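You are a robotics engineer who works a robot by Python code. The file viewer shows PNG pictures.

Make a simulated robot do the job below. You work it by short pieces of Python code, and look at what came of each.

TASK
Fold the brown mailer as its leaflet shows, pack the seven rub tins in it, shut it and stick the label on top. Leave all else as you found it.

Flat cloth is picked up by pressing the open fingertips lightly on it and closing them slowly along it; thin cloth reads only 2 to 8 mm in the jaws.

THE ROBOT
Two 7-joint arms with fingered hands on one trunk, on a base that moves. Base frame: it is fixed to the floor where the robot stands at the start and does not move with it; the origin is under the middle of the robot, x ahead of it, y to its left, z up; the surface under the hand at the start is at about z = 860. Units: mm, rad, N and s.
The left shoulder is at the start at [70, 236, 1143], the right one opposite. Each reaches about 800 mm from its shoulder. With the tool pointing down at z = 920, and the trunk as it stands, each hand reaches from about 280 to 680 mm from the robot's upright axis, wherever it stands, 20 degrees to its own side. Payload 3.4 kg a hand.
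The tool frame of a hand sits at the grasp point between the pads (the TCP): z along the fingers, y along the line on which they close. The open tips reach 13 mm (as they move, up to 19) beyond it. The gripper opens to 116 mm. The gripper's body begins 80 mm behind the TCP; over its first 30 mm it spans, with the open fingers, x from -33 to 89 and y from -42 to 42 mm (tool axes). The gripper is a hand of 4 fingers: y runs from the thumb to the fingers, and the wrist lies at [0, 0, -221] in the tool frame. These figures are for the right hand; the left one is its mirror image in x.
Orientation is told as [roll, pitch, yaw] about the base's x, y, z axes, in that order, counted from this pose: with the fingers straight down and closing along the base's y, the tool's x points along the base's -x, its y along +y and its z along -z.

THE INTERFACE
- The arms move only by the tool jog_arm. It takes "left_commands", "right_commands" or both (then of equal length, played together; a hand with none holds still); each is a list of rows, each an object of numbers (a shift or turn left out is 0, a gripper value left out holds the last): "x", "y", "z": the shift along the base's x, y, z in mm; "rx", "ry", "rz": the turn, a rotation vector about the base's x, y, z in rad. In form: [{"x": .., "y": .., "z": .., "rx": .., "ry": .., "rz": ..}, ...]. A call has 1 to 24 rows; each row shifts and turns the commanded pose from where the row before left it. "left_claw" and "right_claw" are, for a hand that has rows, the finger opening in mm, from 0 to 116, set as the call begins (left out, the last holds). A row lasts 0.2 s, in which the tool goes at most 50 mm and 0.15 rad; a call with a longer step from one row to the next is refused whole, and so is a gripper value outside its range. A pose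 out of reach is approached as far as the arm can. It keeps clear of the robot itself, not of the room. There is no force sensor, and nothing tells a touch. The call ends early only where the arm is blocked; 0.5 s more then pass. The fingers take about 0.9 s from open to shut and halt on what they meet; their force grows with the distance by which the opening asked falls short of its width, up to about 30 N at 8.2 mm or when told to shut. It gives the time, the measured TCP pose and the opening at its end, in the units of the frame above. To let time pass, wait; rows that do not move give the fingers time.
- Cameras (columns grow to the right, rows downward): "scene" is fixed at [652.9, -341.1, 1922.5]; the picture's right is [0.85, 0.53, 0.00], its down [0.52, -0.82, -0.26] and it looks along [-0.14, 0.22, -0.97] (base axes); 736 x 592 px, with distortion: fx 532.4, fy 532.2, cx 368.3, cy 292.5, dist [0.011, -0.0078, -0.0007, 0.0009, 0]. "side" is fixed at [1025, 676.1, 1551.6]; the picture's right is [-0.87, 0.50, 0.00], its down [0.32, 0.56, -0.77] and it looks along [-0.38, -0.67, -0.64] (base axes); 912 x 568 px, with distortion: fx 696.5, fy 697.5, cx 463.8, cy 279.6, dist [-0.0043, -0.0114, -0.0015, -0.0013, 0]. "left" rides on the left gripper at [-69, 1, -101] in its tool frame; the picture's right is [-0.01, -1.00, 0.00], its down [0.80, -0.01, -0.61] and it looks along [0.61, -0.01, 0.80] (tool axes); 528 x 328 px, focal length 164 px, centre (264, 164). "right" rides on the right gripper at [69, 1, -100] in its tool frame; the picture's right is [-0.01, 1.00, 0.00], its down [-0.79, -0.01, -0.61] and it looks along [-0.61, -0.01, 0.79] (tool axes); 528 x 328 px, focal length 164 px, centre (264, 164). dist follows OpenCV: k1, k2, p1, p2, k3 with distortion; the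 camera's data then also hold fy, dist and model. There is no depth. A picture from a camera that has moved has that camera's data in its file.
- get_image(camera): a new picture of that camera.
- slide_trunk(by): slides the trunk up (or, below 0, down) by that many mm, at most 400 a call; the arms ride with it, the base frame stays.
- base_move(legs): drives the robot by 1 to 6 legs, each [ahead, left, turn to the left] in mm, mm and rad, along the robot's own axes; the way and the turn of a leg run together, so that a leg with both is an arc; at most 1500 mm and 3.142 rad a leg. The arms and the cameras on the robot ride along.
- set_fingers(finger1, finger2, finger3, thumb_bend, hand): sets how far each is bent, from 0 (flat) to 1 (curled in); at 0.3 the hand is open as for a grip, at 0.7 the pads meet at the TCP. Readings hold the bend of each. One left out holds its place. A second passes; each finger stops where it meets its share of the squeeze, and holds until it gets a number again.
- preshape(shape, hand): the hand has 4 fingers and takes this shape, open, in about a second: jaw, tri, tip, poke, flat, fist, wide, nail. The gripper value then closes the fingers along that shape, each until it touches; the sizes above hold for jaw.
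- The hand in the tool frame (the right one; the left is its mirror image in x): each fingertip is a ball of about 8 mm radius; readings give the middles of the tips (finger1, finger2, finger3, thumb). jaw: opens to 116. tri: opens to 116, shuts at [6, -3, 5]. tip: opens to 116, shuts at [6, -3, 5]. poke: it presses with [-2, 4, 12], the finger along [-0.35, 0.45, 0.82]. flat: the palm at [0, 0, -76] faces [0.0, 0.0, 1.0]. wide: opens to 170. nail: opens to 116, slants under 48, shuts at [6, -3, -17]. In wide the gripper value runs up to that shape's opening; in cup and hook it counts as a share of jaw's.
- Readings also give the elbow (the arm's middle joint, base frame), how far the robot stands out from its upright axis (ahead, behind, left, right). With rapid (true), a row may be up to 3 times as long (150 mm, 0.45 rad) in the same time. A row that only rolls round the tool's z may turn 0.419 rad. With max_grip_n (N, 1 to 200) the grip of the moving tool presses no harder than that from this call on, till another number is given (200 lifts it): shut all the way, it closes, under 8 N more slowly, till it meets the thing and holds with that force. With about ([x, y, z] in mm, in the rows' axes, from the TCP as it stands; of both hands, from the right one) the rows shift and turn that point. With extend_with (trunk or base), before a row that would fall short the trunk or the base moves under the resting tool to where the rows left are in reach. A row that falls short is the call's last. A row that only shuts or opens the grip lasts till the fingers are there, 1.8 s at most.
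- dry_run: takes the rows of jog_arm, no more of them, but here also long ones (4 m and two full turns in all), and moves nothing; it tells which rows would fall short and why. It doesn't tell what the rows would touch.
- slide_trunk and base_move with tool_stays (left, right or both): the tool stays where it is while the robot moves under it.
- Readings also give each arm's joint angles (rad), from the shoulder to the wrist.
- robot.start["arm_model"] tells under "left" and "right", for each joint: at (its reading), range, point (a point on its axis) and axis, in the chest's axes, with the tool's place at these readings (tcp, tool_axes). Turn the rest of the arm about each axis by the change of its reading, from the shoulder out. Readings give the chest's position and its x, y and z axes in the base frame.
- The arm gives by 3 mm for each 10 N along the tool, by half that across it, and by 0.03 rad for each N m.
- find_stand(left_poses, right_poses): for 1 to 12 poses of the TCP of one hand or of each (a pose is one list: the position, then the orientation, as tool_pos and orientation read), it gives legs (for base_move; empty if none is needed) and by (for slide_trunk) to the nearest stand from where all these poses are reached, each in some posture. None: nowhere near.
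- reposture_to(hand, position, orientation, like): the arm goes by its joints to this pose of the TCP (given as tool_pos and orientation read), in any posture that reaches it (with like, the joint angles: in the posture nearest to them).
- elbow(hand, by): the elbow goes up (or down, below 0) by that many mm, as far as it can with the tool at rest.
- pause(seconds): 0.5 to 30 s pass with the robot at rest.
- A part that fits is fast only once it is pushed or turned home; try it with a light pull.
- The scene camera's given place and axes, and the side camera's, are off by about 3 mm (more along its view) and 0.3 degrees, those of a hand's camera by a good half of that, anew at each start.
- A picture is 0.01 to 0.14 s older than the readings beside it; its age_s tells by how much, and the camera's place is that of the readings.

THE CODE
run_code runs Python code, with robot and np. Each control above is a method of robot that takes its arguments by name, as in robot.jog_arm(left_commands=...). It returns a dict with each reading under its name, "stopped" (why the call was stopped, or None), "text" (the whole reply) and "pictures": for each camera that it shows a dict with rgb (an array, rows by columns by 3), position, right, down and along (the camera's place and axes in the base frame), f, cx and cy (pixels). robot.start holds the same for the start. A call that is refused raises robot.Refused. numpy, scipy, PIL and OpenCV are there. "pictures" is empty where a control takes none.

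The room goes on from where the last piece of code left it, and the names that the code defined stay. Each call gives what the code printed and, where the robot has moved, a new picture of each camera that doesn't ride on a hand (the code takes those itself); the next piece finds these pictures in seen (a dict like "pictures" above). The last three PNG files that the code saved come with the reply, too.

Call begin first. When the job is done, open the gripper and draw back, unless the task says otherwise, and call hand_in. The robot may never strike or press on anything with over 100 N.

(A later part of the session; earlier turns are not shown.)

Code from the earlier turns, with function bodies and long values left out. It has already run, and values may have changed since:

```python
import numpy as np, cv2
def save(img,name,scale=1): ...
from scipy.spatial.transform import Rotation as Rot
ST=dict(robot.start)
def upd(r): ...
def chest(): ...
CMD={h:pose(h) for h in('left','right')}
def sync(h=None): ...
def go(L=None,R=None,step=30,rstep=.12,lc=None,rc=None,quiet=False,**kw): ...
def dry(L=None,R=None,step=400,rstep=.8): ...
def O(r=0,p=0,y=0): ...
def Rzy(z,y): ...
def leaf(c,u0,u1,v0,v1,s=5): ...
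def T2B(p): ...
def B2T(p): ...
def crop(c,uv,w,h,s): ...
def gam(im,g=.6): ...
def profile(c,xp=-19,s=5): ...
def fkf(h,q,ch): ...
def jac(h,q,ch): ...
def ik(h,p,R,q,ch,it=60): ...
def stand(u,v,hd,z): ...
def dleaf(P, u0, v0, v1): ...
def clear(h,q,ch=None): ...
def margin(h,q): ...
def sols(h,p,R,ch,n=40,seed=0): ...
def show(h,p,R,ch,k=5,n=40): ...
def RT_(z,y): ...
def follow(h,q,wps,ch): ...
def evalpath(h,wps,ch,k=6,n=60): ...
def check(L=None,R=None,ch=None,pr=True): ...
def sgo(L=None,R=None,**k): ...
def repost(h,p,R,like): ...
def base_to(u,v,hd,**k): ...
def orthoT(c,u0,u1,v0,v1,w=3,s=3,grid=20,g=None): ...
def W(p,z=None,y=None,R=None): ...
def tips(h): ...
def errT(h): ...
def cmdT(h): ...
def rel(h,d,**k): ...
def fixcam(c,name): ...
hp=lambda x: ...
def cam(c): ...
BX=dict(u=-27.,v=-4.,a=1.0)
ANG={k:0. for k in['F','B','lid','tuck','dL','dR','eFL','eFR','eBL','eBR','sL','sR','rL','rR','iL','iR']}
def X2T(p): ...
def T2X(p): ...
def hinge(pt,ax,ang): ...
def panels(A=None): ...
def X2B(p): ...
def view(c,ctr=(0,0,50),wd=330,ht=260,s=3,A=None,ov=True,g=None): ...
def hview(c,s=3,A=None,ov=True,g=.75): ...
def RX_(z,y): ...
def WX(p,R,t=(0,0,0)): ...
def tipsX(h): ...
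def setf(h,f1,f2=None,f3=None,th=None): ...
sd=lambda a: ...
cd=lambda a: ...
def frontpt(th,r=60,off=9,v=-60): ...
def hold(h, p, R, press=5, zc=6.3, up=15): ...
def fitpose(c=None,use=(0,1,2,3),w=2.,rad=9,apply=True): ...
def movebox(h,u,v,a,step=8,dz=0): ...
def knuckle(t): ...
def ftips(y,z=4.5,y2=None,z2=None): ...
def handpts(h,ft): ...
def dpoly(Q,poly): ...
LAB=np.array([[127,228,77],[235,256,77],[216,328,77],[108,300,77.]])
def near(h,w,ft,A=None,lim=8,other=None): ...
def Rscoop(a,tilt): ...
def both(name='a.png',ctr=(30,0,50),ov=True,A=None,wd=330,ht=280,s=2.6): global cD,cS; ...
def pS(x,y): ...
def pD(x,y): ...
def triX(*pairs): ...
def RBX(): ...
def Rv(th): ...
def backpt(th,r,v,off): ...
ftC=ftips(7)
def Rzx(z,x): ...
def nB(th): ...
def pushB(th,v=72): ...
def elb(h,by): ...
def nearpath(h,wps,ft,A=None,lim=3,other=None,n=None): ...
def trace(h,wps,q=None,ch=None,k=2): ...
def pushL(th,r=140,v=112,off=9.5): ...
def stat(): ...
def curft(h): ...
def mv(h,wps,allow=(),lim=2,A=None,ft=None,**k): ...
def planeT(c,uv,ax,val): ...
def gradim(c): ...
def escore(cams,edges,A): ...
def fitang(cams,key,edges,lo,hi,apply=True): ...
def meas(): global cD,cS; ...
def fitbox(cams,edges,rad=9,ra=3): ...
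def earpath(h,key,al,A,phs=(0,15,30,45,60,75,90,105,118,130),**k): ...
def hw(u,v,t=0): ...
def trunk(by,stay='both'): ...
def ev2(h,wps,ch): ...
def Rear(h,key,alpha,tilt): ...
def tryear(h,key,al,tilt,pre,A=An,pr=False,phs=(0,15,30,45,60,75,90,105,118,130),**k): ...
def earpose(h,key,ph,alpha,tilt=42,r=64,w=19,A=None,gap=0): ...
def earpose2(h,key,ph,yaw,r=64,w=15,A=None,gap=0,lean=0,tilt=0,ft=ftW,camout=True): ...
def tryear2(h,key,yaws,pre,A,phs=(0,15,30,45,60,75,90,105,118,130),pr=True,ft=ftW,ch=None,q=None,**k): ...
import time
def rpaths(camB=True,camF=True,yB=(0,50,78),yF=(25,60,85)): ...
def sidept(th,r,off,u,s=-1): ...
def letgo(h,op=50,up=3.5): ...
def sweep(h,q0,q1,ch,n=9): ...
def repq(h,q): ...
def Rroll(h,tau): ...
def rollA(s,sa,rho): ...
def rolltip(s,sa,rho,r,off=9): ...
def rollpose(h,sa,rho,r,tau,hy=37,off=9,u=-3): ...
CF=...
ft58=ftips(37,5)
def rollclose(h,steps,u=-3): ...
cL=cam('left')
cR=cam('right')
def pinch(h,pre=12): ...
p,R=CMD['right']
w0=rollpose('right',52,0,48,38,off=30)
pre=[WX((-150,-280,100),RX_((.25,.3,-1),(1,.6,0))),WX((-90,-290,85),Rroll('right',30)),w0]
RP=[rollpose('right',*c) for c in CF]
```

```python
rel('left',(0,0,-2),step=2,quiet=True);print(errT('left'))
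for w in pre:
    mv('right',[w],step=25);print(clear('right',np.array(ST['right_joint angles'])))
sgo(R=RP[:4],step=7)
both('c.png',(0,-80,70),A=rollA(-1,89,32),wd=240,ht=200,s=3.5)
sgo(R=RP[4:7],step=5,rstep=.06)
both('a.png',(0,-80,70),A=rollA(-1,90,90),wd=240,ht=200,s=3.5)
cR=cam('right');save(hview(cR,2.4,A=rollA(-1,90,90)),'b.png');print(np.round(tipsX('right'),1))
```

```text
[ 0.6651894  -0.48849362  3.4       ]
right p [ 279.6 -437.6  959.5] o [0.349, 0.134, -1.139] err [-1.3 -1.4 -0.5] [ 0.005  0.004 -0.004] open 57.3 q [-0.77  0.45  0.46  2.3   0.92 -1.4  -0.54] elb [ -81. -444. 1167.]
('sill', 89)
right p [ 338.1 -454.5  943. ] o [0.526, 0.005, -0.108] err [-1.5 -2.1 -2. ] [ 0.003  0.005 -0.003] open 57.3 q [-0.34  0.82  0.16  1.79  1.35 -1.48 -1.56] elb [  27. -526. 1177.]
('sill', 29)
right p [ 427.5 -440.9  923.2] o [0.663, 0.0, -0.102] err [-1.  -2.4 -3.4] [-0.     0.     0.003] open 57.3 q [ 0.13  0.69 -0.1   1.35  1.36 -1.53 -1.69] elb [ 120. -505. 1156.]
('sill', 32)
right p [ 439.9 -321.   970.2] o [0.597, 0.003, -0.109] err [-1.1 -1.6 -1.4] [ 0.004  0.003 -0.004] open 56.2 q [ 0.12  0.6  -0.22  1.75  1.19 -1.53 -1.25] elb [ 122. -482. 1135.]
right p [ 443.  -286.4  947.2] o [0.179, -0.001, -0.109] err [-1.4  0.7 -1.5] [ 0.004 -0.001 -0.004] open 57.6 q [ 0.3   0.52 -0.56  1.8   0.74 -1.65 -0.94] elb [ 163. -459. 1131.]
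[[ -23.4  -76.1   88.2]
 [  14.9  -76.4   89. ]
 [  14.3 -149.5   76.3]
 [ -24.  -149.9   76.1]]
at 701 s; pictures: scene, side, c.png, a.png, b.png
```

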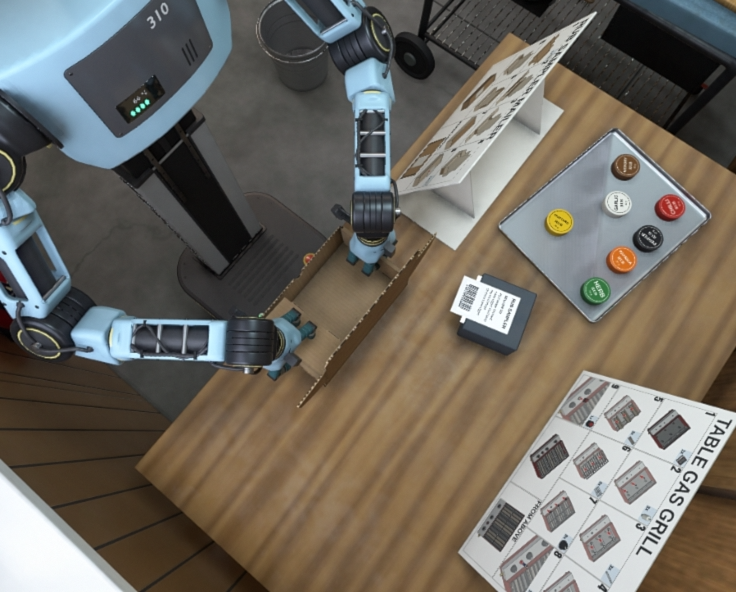

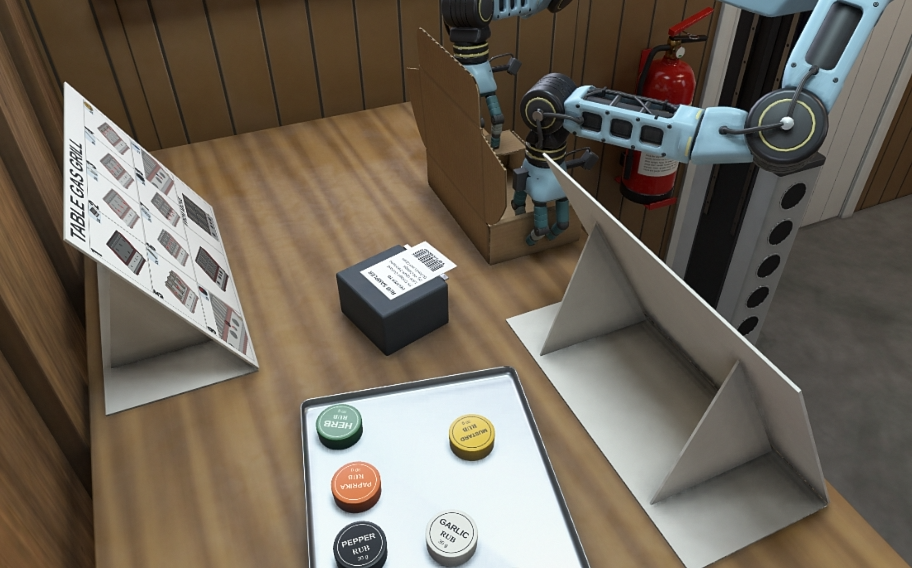

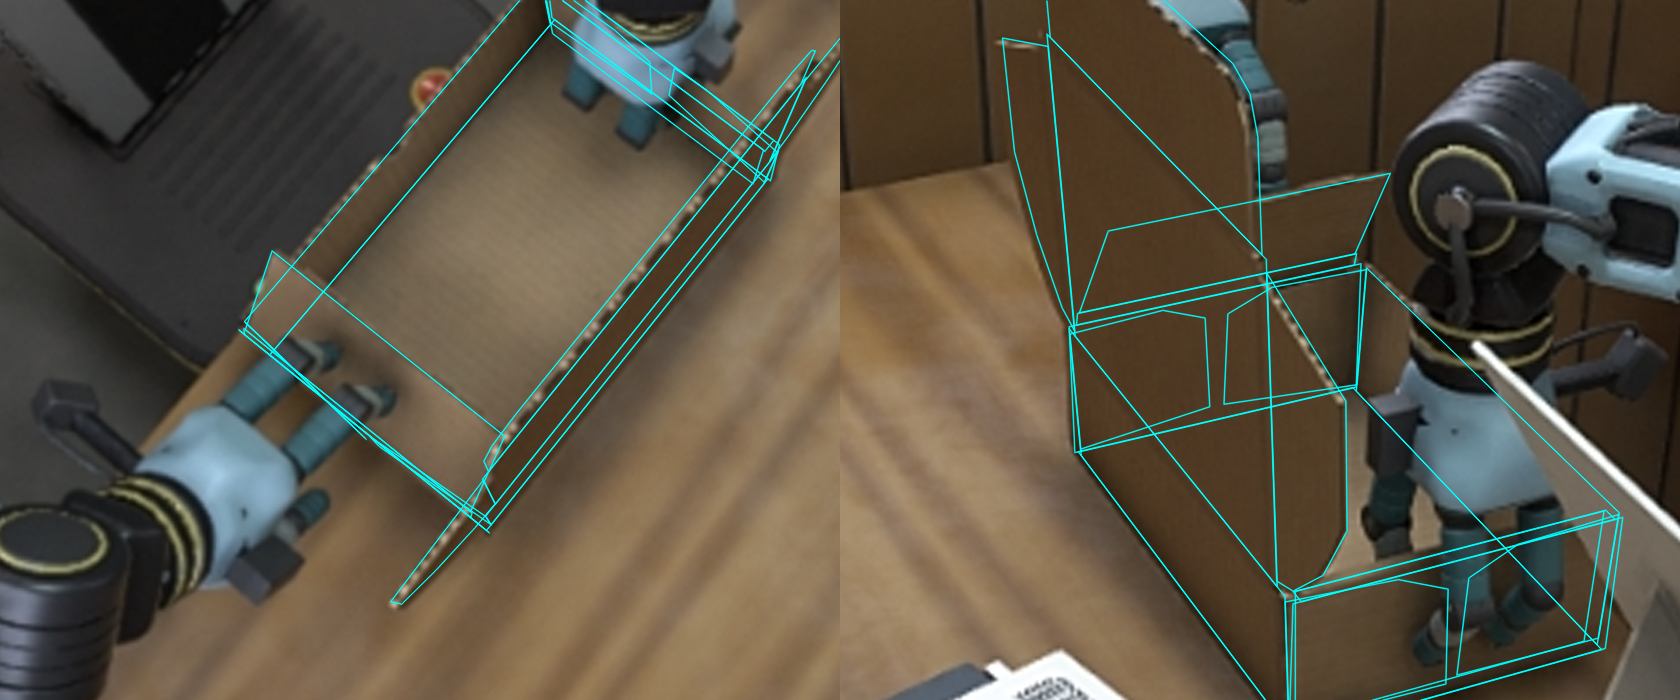

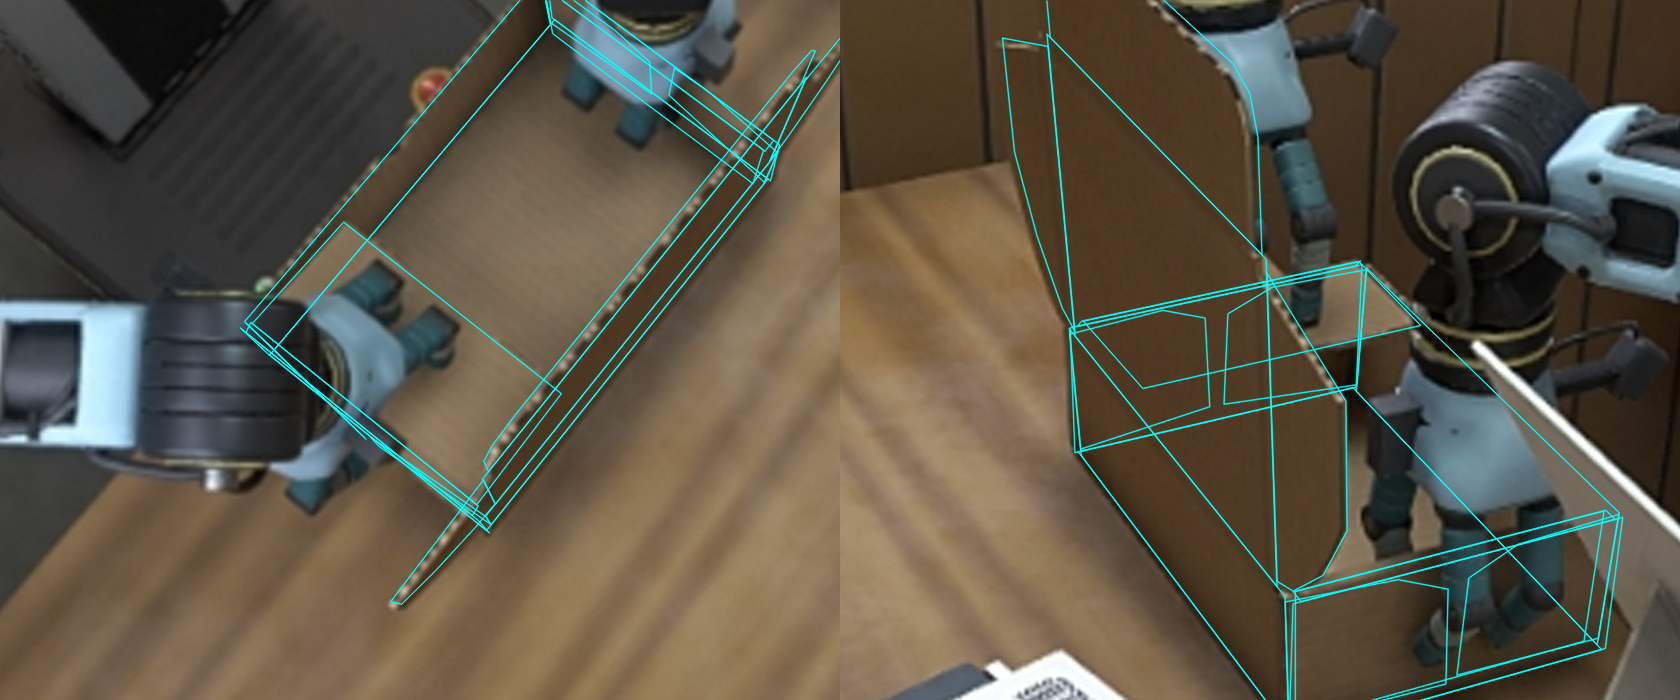

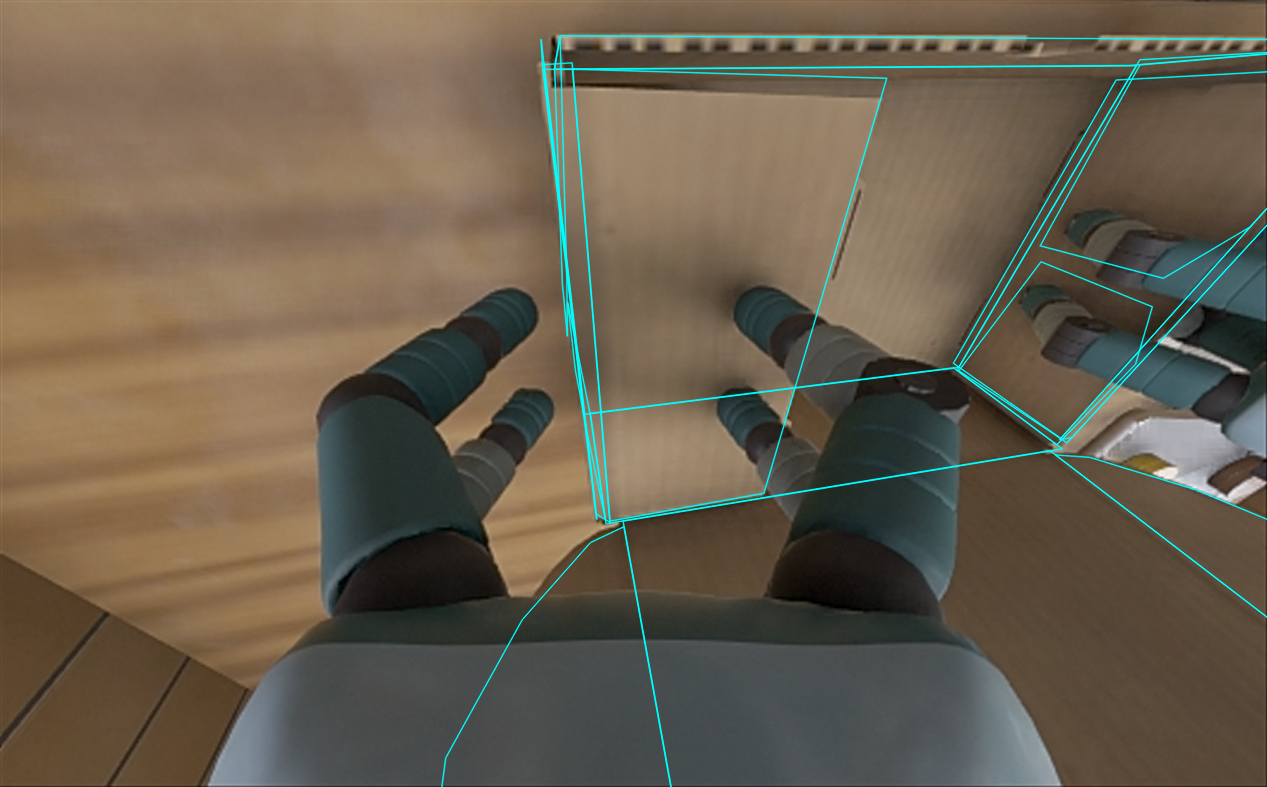

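```python
sgo(R=RP[7:],step=4,rstep=.05);print(np.round(tipsX('right'),1))
rollclose('right',[(78,43,144),(85,34,143.5),(93,29,143),(101,27,142)])
sgo(R=[WX((-3,-125.5,34),Rroll('right',0))],rc=16,step=2,quiet=True);upd(robot.pause(seconds=.5))
print(ST['right_opening'],np.round(tipsX('right'),1).tolist(),errT('right'))
sgo(R=[WX((-3,-127.5,34.5),Rroll('right',0))],rc=0,step=2,quiet=True);upd(robot.pause(seconds=.8))
print(ST['right_opening'],np.round(tipsX('right'),1).tolist(),errT('right'))
sgo(R=[WX((-3,-127.5,29),Rroll('right',0))],step=2,quiet=True)
print(ST['right_opening'],np.round(tipsX('right'),1).tolist(),errT('right'))
sgo(R=[WX((-3,-127.5,32),Rroll('right',0))],step=2,quiet=True)
go(R=[(None,None)],rc=24,quiet=True);upd(robot.pause(seconds=.8))
go(R=[(None,None)],rc=44,quiet=True);upd(robot.pause(seconds=.8))
ANG.update(rollA(-1,90,180))
both('a.png',(0,-20,50),wd=300,ht=260,s=2.8)
cR=cam('right');save(hview(cR,2.4,ov=False),'b.png')
```

```text
right p [ 443.8 -284.9  914.9] o [0.054, -0.001, -0.109] err [-0.8  0.5 -1. ] [ 0.002 -0.001 -0.004] open 57.6 q [ 0.33  0.47 -0.68  1.71  0.61 -1.64 -0.9 ] elb [ 174. -445. 1128.]
[[ -22.9  -75.9   52.1]
 [  15.2  -75.5   52. ]
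 [  14.9 -149.    48.4]
 [ -23.4 -149.5   48.4]]
50.5 51.1 [[-78.0, 41.6], [-77.4, 42.4], [-145.3, 41.0], [-144.4, 41.5]] [-1.  -0.3 -0.9]
43.0 39.0 [[-89.8, 33.5], [-90.1, 33.2], [-142.3, 33.4], [-141.7, 34.1]] [-0.8 -1.5 -1.1]
34.5 28.9 [[-101.7, 28.7], [-102.4, 28.4], [-140.1, 28.4], [-139.5, 28.1]] [-2.  -2.  -1.7]
25.5 28.1 [[-103.8, 29.1], [-104.5, 28.9], [-139.6, 28.5], [-140.4, 30.2]] [-2.5 -0.6  0.7]
18.0 [[-23.5, -118.3, 30.5], [13.8, -119.7, 29.4], [13.7, -139.1, 29.2], [-24.0, -139.3, 29.4]] [-1.96090911 -3.25685398 -2.3       ]
18.1 [[-23.6, -119.7, 30.7], [14.3, -119.3, 31.2], [14.1, -139.4, 30.6], [-23.4, -138.8, 30.4]] [-1.55264751 -1.31449479 -2.4       ]
18.2 [[-23.2, -119.5, 27.4], [14.7, -119.1, 27.9], [14.5, -139.2, 27.3], [-23.0, -138.6, 27.1]] [-1.17574444 -1.07377902 -0.2       ]
at 716 s; pictures: scene, side, a.png, b.png
```

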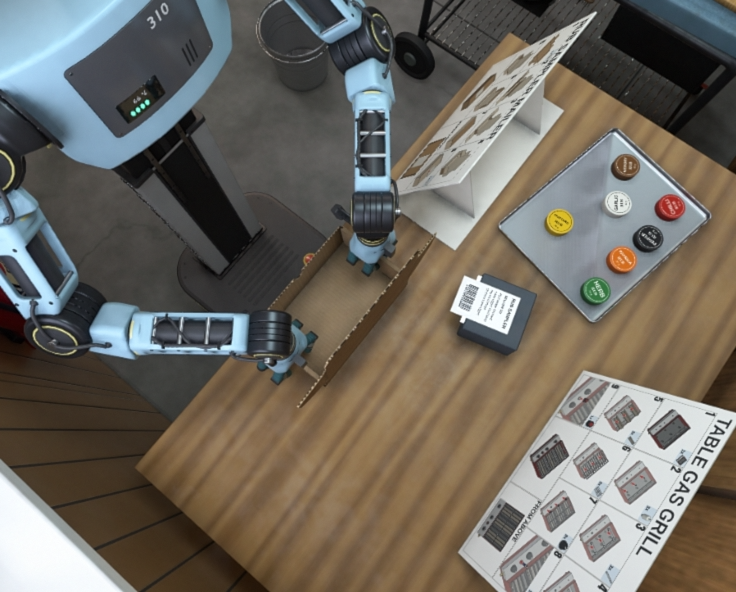

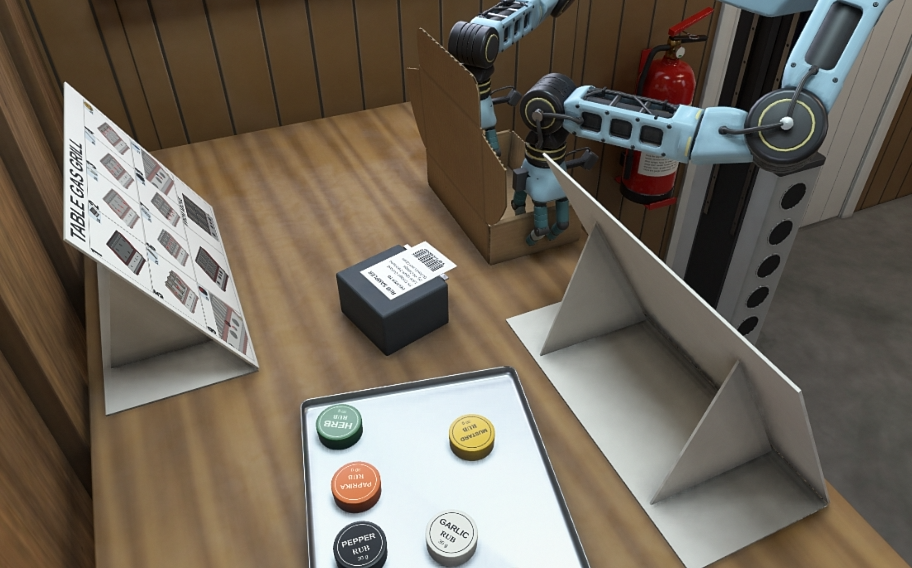

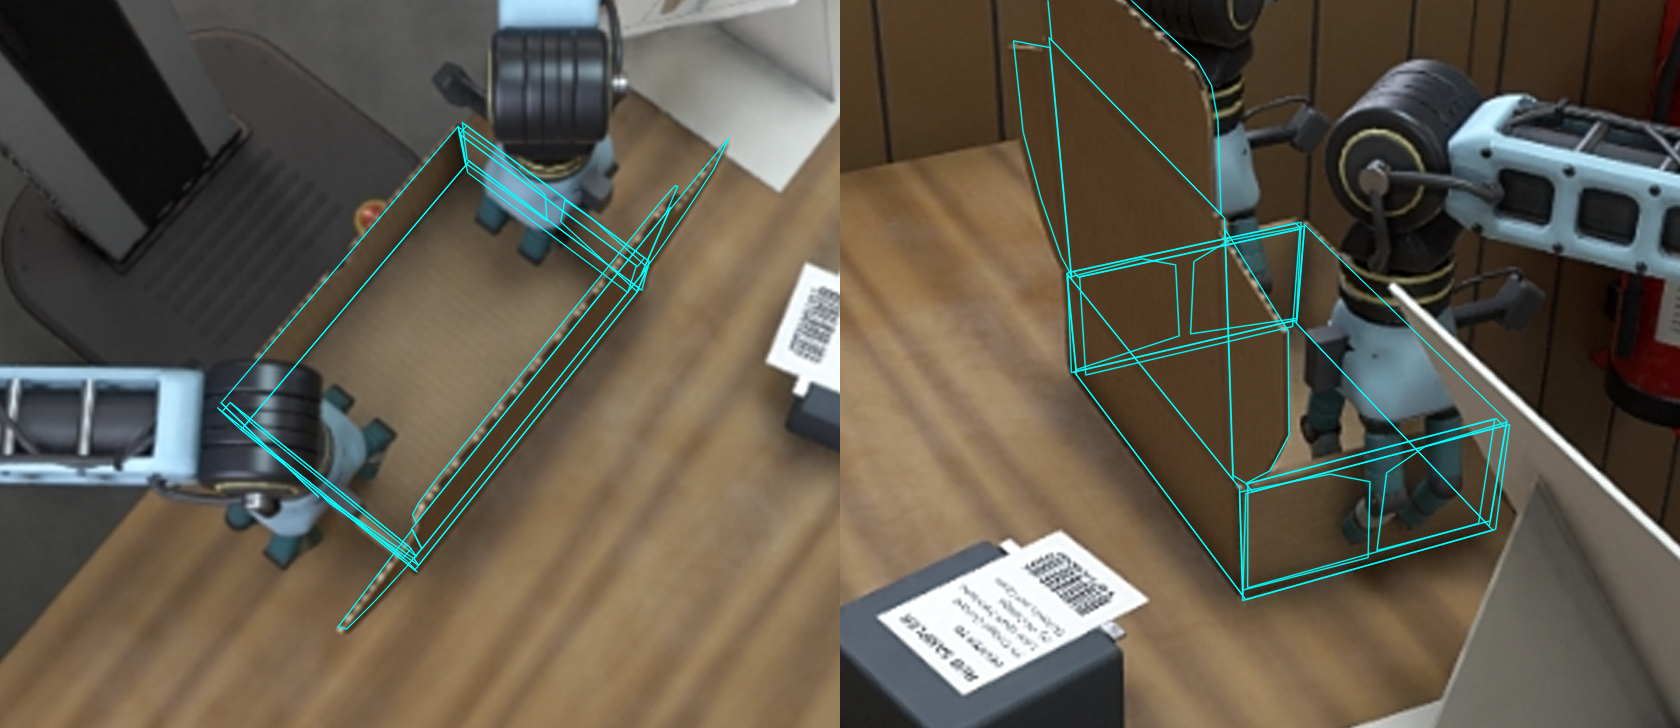

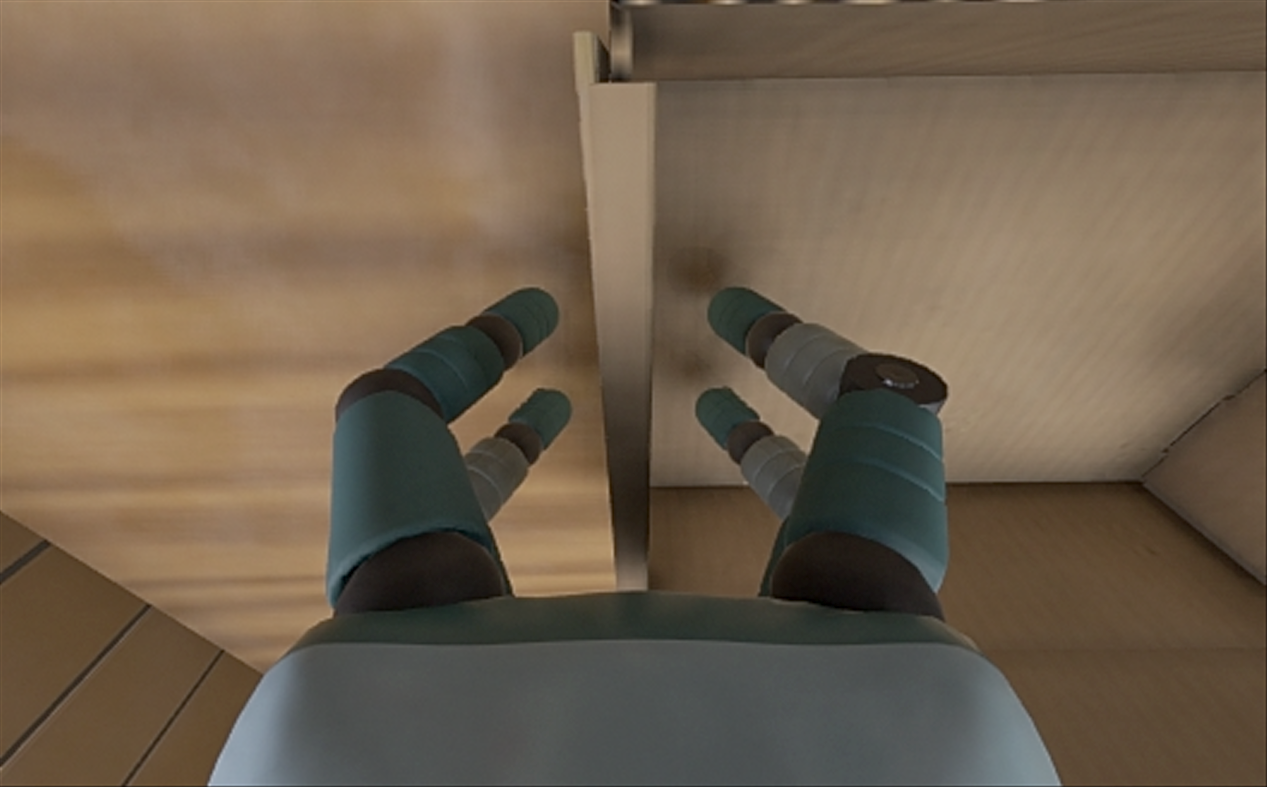

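```python
mv('right',[(CMD['right'][0]+[0,0,85],None)],step=20)
cS=cam('scene');cD=cam('side')
save(np.hstack([orthoT(cS,120,440,390,800,w=25,s=2.4,grid=20),orthoT(cD,120,440,390,800,w=25,s=2.4,grid=20)]),'a.png')
save(np.hstack([orthoT(cS,-1000,300,-500,1300,w=-860,s=.55,grid=100,g=.6),orthoT(cS,-1000,300,-500,1300,w=-600,s=.55,grid=100,g=.6)]),'b.png')
print(robot.start['text'][:1500])
```

```text
right p [ 441.4 -300.5  975.6] o [0.006, 0.002, -0.11] err [-1.7 -0.6 -1.4] [ 0.006  0.001 -0.005] open 44.3 q [ 0.38  0.5  -0.62  1.86  0.64 -1.84 -0.86] elb [ 187. -454. 1140.]
t: 0.0
left_tool_pos: [454.4, -35.6, 1044.4]
left_orientation: [0.001, 0.002, 0.0]
left_opening: 116.1
left_shape: jaw
left_bend: [0.3, 0.3, 0.3, 0.3]
left_fingertips: [[-18.5, 65.9, 4.6], [18.7, 66.0, 4.8], [18.4, -65.7, 5.0], [-19.1, -66.5, 5.0]]
left_joint angles: [1.632, 0.089, -1.251, 1.37, -1.576, 1.901, -0.281]
left_elbow: [344.8, 234.6, 1169.2]
right_tool_pos: [314.8, -458.1, 981.1]
right_orientation: [-0.001, 0.002, 0.0]
right_opening: 116.0
right_shape: jaw
right_bend: [0.3, 0.3, 0.3, 0.3]
right_fingertips: [[19.0, 65.6, 4.9], [-18.9, 66.2, 4.7], [-18.7, -65.8, 5.0], [18.7, -65.6, 5.2]]
right_joint angles: [0.34, 2.347, -0.599, 2.121, -0.972, 1.121, 1.611]
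right_elbow: [31.3, -442.5, 1319.5]
trunk travel left (down, up): [-650.0, 290.0]
robot x, y, heading: [2.4, -0.1, 0.002]
stands out: [549.0, 263.0, 299.0, 532.0]
chest position: [2.6, -2.0, 1142.6]
chest axes: [[1.0, 0.0, -0.0022], [0.0, 1.0, 0.0016], [0.0022, -0.0016, 1.0]]
at 717 s; pictures: scene, side, a.png, b.png
```

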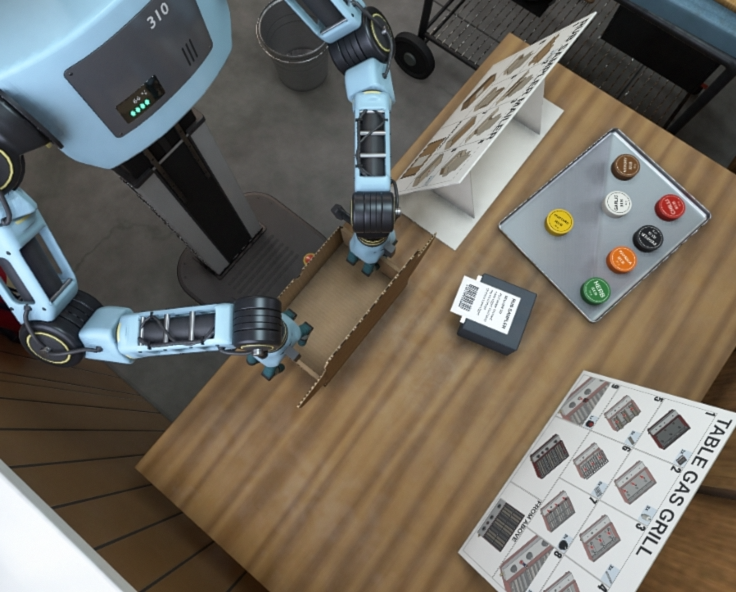

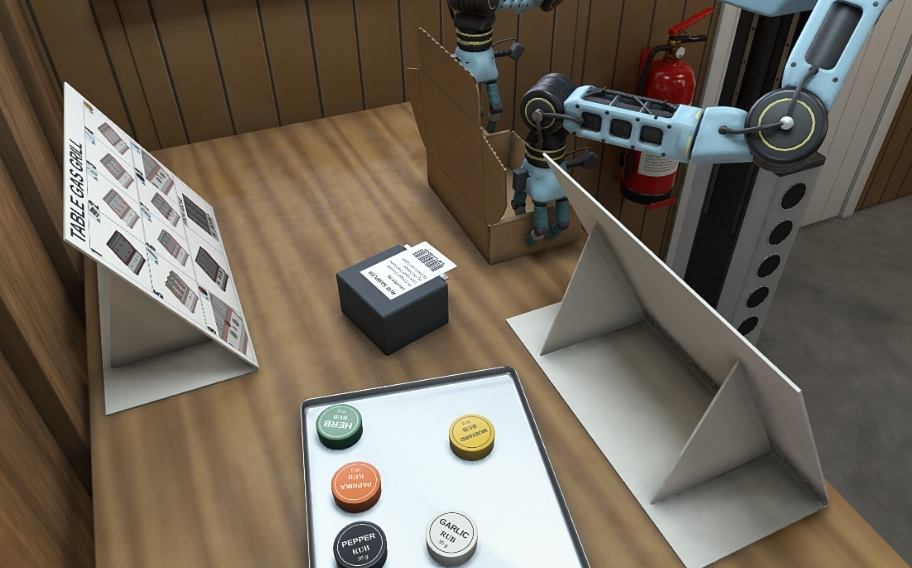

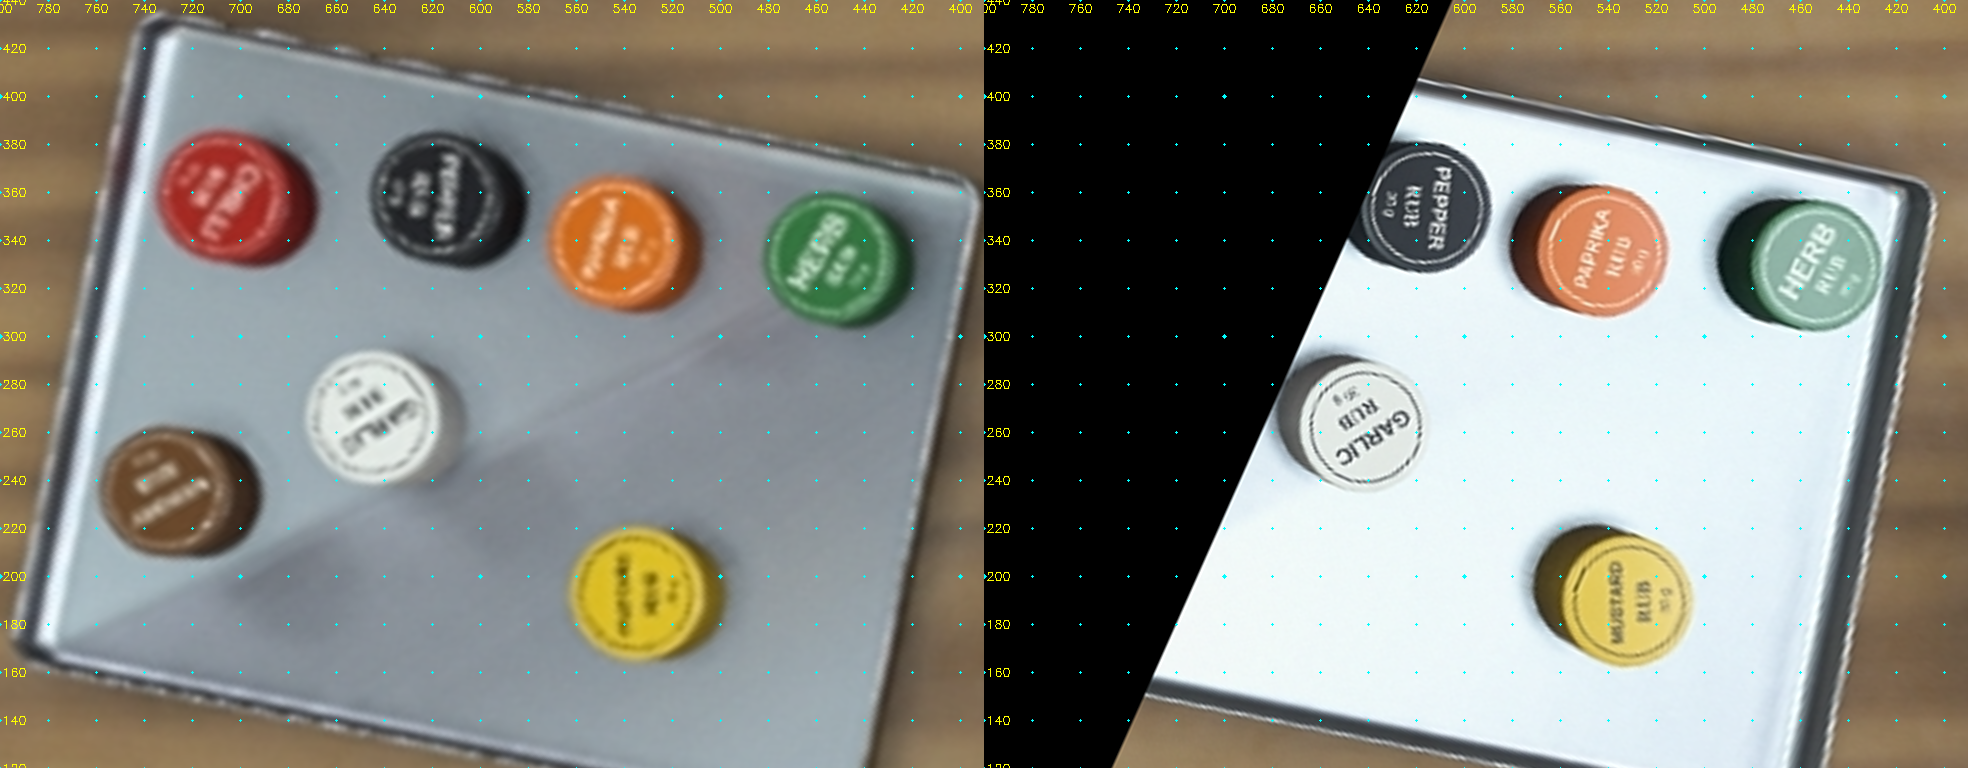

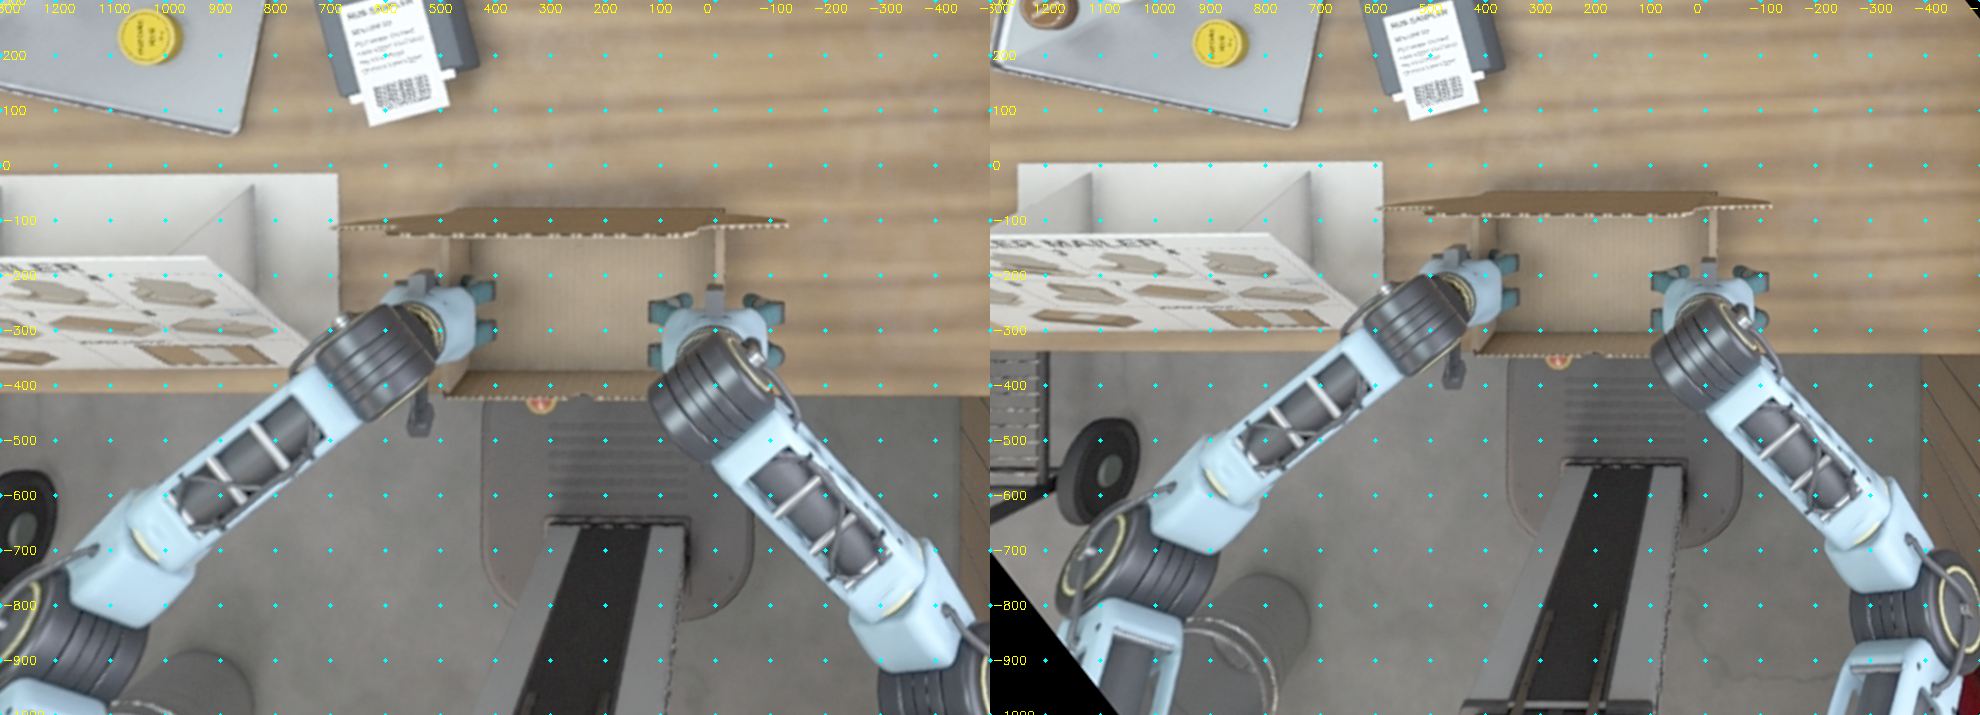

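```python
TIN=dict(mustard=(192,533),garlic=(265,643),brown=(235,730),herb=(332,454),paprika=(338,543),pepper=(356,617),chilli=(357,706))
ch=chest();P,R,pts,_=fkf('left',np.array([1,.2,-1,.05,0,0,0.]),ch);print('arm',np.linalg.norm(pts[5]-pts[1]),B2T(pts[1]),B2T(ch[0]))
clear0=clear
def clear(h,q,ch=None):
    ch=ch or chest();r0=clear0(h,q,ch)
    P,R,pts,_=fkf(h,q,ch);L=np.vstack([np.linspace(pts[1],pts[3],6),np.linspace(pts[3],pts[5],7)]);Q=T2X(B2T(L));Pn=panels()
    d=min(dpoly(Q,Pn[k]).min() for k in('lid','tuck','dL','dR'))-52
    return r0 if r0[1]<=d or not LIDCHK else ('lid',round(d))
LIDCHK=True
def Rdown(yaw,tilt=0,taz=0): return RT_((sd(tilt)*cd(taz),sd(tilt)*sd(taz),-cd(tilt)),(cd(yaw),sd(yaw),0))
def bestq(h,w,ch,n=14):
    r=[(min(margin(h,q)*150,clear(h,q,ch)[1]),q) for q in sols(h,w[0],w[1],ch,n) if q[5]<0]
    return max(r,key=lambda t:t[0]) if r else (-99,None)
for s in [(-405,560,-90,1330),(-405,620,-90,1330),(-405,620,-90,1390),(-405,680,-90,1290)]:
    ch=stand(*s);out=[]
    for n,p in TIN.items():
        b=bestq('left',W((*p,22),R=Rdown(90)),ch);out.append('%s %.0f'%(n[:3],b[0]))
    for p in [(19,85),(19,-85),(-21,0)]:
        b=bestq('left',WX((*p,22),Rdown(180)),ch);out.append('%s %.0f'%(p,b[0]))
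    print(s,out)
```

```text
arm 578.3583687416284 [-419.28605421  380.18316026  498.57871872] [-487.35856847  142.437445    498.7       ]
(-405, 560, -90, 1330) ['mus 31', 'gar -99', 'bro 0', 'her -33', 'pap -31', 'pep -99', 'chi -99', '(19, 85) 10', '(19, -85) 22', '(-21, 0) 23']
(-405, 620, -90, 1330) ['mus 26', 'gar -99', 'bro -8', 'her 12', 'pap -29', 'pep 6', 'chi -99', '(19, 85) 14', '(19, -85) -99', '(-21, 0) 26']
(-405, 620, -90, 1390) ['mus 7', 'gar 54', 'bro 54', 'her -99', 'pap -99', 'pep -99', 'chi -99', '(19, 85) 22', '(19, -85) -99', '(-21, 0) 46']
(-405, 680, -90, 1290) ['mus 2', 'gar 8', 'bro 54', 'her -99', 'pap 2', 'pep -27', 'chi -19', '(19, 85) 18', '(19, -85) -99', '(-21, 0) 43']
at 717 s; pictures: none, as the robot has not moved
```

```python
def swivels(h,w,ch,n=30):
    # all postures found for one pose, spread along the elbow circle
    S=[q for q in sols(h,w[0],w[1],ch,n)]
    return S
def bestq(h,w,ch,n=50,neg=False):
    r=[(min(margin(h,q)*150,clear(h,q,ch)[1]),q) for q in sols(h,w[0],w[1],ch,n) if q[5]<0 or not neg]
    return max(r,key=lambda t:t[0]) if r else (-99,np.zeros(7))
t0=time.time()
for s in [(-400,640,-90,1330),(-400,700,-90,1330)]:
    ch=stand(*s);print(s,'shoulder',np.round(B2T(fkf('left',np.zeros(7)+.1,ch)[2][1])))
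    for n,p in TIN.items():
        b=bestq('left',W((*p,22),R=Rdown(90)),ch);print('  ',n,round(b[0]),np.round(b[1],2),clear('left',b[1],ch),np.round(B2T(fkf('left',b[1],ch)[2][3])))
print(time.time()-t0)
```

```text
(-400, 640, -90, 1330) shoulder [-162.  572.  470.]
   mustard 54 [-0.26  1.93 -1.28  1.71 -0.08  0.2  -1.39] ('tab', 54) [104. 547. 535.]
   garlic 54 [ 2.34  1.35  1.93  1.34  0.88  0.59 -2.27] ('tab', 54) [111. 541. 486.]
   brown 54 [-0.49  1.69 -1.68  1.37 -2.02 -0.66  0.53] ('tab', 54) [113. 573. 475.]
   herb 54 [ 0.1   1.5  -1.13  0.78 -0.75  0.86 -1.06] ('tab', 54) [109. 556. 425.]
   paprika 54 [-0.16  1.59 -1.29  0.85 -0.17  0.75 -1.44] ('tab', 54) [112. 568. 447.]
   pepper 54 [-0.01  1.48 -1.81  0.62  0.32  0.88 -1.76] ('tab', 54) [108. 580. 417.]
   chilli -99 [0. 0. 0. 0. 0. 0. 0.] ('tab', -55) [-163.  543.  196.]
(-400, 700, -90, 1330) shoulder [-162.  632.  470.]
   mustard 54 [ 0.15  1.85 -1.38  1.66 -1.05  0.39 -0.5 ] ('tab', 54) [109. 635. 519.]
   garlic 54 [-0.02  1.81 -1.59  1.37  0.09  0.44 -1.65] ('tab', 54) [111. 632. 506.]
   brown 54 [ 2.32  1.33  1.88  1.47  1.11  0.59 -2.52] ('tab', 54) [110. 599. 489.]
   herb 54 [ 0.71  1.33 -1.65  0.54 -0.8   0.98 -1.03] ('tab', 54) [ 96. 573. 397.]
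   paprika 54 [-0.    1.52 -1.15  0.78 -0.58  0.83 -1.18] ('tab', 54) [110. 621. 430.]
   pepper 54 [-0.01  1.5  -1.47  0.65 -0.11  0.85 -1.5 ] ('tab', 54) [109. 630. 421.]
   chilli 54 [-0.31  1.43 -1.57  0.55  0.4   0.92 -1.82] ('tab', 54) [105. 653. 407.]
8.557998418807983
at 717 s; pictures: none, as the robot has not moved
```

```python
def bestq(h,w,ch,n=40,sg=1):
    r=[(min(margin(h,q)*150,clear(h,q,ch)[1]),q) for q in sols(h,w[0],w[1],ch,n) if q[5]*sg>=0 and q[2]<0]
    return max(r,key=lambda t:t[0]) if r else (-99,np.zeros(7))
for lid in (0,-25):
  ANG['lid']=lid
  for s in [(-402,560,-90,1330),(-402,500,-90,1330),(-402,500,-90,1380)]:
    ch=stand(*s);print(lid,s)
    for p in [(19,85),(19,-85),(-21,58)]:
        b=bestq('left',WX((*p,22),Rdown(180)),ch);print('  ',p,round(b[0]),np.round(b[1],2),clear('left',b[1],ch),np.round(B2T(fkf('left',b[1],ch)[2][3])))
ANG['lid']=0
```

```text
0 (-402, 560, -90, 1330)
   (19, 85) 2 [ 0.9   1.28 -1.53  1.82 -1.94  1.05  2.21] ('lid', 2) [ 89. 408. 404.]
   (19, -85) 23 [ 0.67  0.46 -0.42  0.93 -2.53  1.49  1.59] ('lid', 23) [-52. 316. 291.]
   (-21, 58) 15 [ 1.09  1.13 -1.71  1.76 -1.92  1.06  2.31] ('lid', 15) [ 72. 369. 400.]
0 (-402, 500, -90, 1330)
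   (19, 85) 2 [-0.24  1.24 -0.37  2.02 -2.17  1.21  2.16] ('lid', 2) [ 91. 430. 367.]
   (19, -85) 10 [ 0.34  0.4  -0.08  1.33 -2.74  1.66  1.55] ('leaf', 10) [-61. 320. 241.]
   (-21, 58) 12 [ 0.25  1.21 -0.86  1.98 -2.16  1.23  2.29] ('lid', 12) [ 84. 385. 361.]
0 (-402, 500, -90, 1380)
   (19, 85) 5 [-0.16  1.12 -0.5   1.87 -2.26  1.15  2.11] ('lid', 5) [ 75. 428. 385.]
   (19, -85) 23 [ 0.37  0.45 -0.24  1.15 -2.64  1.47  1.59] ('lid', 23) [-51. 315. 298.]
   (-21, 58) 13 [ 0.59  1.17 -1.35  1.83 -2.15  1.03  2.35] ('lid', 13) [ 77. 354. 414.]
-25 (-402, 560, -90, 1330)
   (19, 85) 29 [ 0.9   1.28 -1.53  1.82 -1.94  1.05  2.21] ('leaf', 29) [ 89. 408. 404.]
   (19, -85) 31 [ 0.66  0.43 -0.34  0.93 -2.6   1.51  1.57] ('leaf', 31) [-59. 317. 286.]
   (-21, 58) 46 [ 1.09  1.13 -1.71  1.76 -1.92  1.06  2.31] ('leaf', 46) [ 72. 369. 400.]
-25 (-402, 500, -90, 1330)
   (19, 85) 26 [ 0.05  1.36 -0.73  2.02 -2.1   1.09  2.24] ('leaf', 26) [100. 407. 396.]
   (19, -85) 54 [ 1.08  0.95 -1.58  1.33 -1.77  1.11  2.  ] ('tab', 54) [ 42. 273. 384.]
   (-21, 58) 27 [ 0.32  1.23 -0.93  1.98 -2.15  1.21  2.3 ] ('leaf', 27) [ 85. 381. 366.]
-25 (-402, 500, -90, 1380)
   (19, 85) 51 [ 0.45  1.3  -1.25  1.87 -2.13  0.94  2.28] ('leaf', 51) [ 92. 381. 434.]
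   (19, -85) 54 [ 0.97  0.85 -1.55  1.16 -1.78  1.02  1.93] ('tab', 54) [ 22. 265. 406.]
   (-21, 58) 54 [ 0.59  1.17 -1.35  1.83 -2.15  1.03  2.35] ('tab', 54) [ 77. 354. 414.]
at 717 s; pictures: none, as the robot has not moved
```

```python
Rpk=RT_((.3,.1,-1),(0,1,0))
mv('right',[W((-150,-70,135),R=CMD['right'][1]),W((-185,-150,130),R=Rpk)],rc=30)
rel('left',(0,0,6.5),quiet=True,step=3)
def boxpath(h,u,v,a,n=6):
    p,R=CMD[h];px=T2X(B2T(p));B0=dict(BX);out=[]
    for f in np.linspace(0,1,n+1)[1:]:
        BX.update(u=B0['u']+(u-B0['u'])*f,v=B0['v']+(v-B0['v'])*f,a=B0['a']+(a-B0['a'])*f)
        w=(X2B(px),Rot.from_euler('z',BX['a']-B0['a'],degrees=True).as_matrix()@R);out.append((w,dict(BX)))
    BX.update(B0);return out
bp=boxpath('left',-25,98,-50)
B0=dict(BX);LIDCHK=False
for s in [(-488,141,0,1330),(-455,120,0,1340),(-455,120,-8,1340)]:
    print(s,ev2('left',[w for w,_ in bp],stand(*s)),ev2('right',[CMD['right']],stand(*s)))
for w,b in bp:
    BX.update(b);Pn=panels();Q=np.vstack([np.linspace(a,c,8) for k in('sL','dL','dR','B') for a,c in zip(Pn[k],np.roll(Pn[k],1,0))]);Qt=X2T(Q)
    print(np.round(list(b.values())),[x for x in near('left',w,ftips(10),lim=8) if x[:4]=='DISP'],'box-label %.0f'%dpoly(Qt,LAB).min(),'box-leaf %.0f'%dleaf(Qt,-133,355,775).min(),near('right',CMD['right'],ft58,lim=30))
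BX.update(B0);LIDCHK=True
```

```text
right p [ 309.7 -411.2  987.5] o [0.1, -0.295, -0.105] err [-1.2 -2.1 -2.5] [ 0.004 -0.004  0.001] open 29.8 q [-0.9   1.05  0.28  2.46  0.74 -1.14 -0.92] elb [ -24. -562. 1259.]
(-488, 141, 0, 1330) (True, 0.33, ('disp', 29), array([ 1.01, -0.07, -1.09,  0.61,  0.84, -1.38, -1.83])) (False, 0.01, ('sill', 16), array([-0.92,  1.12,  0.41,  2.51,  0.87, -1.19, -0.89]))
(-455, 120, 0, 1340) (True, 0.36, ('disp', 29), array([ 0.89,  0.13, -1.11,  0.98,  0.83, -1.45, -1.71])) (False, 0.02, ('wall', 3), array([-1.08,  1.27,  0.42,  2.49,  0.88, -1.05, -0.78]))
(-455, 120, -8, 1340) (True, 0.39, ('disp', 29), array([ 0.8 ,  0.37, -1.05,  1.23,  0.84, -1.49, -1.6 ])) (False, 0.0, ('wall', 1), array([-0.34,  1.31, -0.28,  2.51,  0.77, -1.17, -0.71]))
[-56. 100.  -8.] [] box-label 75 box-leaf 106 []
[-50.  99. -17.] [] box-label 56 box-leaf 106 []
[-44.  99. -25.] [] box-label 45 box-leaf 105 []
[-37.  99. -33.] [] box-label 53 box-leaf 112 []
[-31.  98. -42.] [] box-label 71 box-leaf 127 []
[-25.  98. -50.] [] box-label 70 box-leaf 146 []
at 720 s; pictures: scene, side
```

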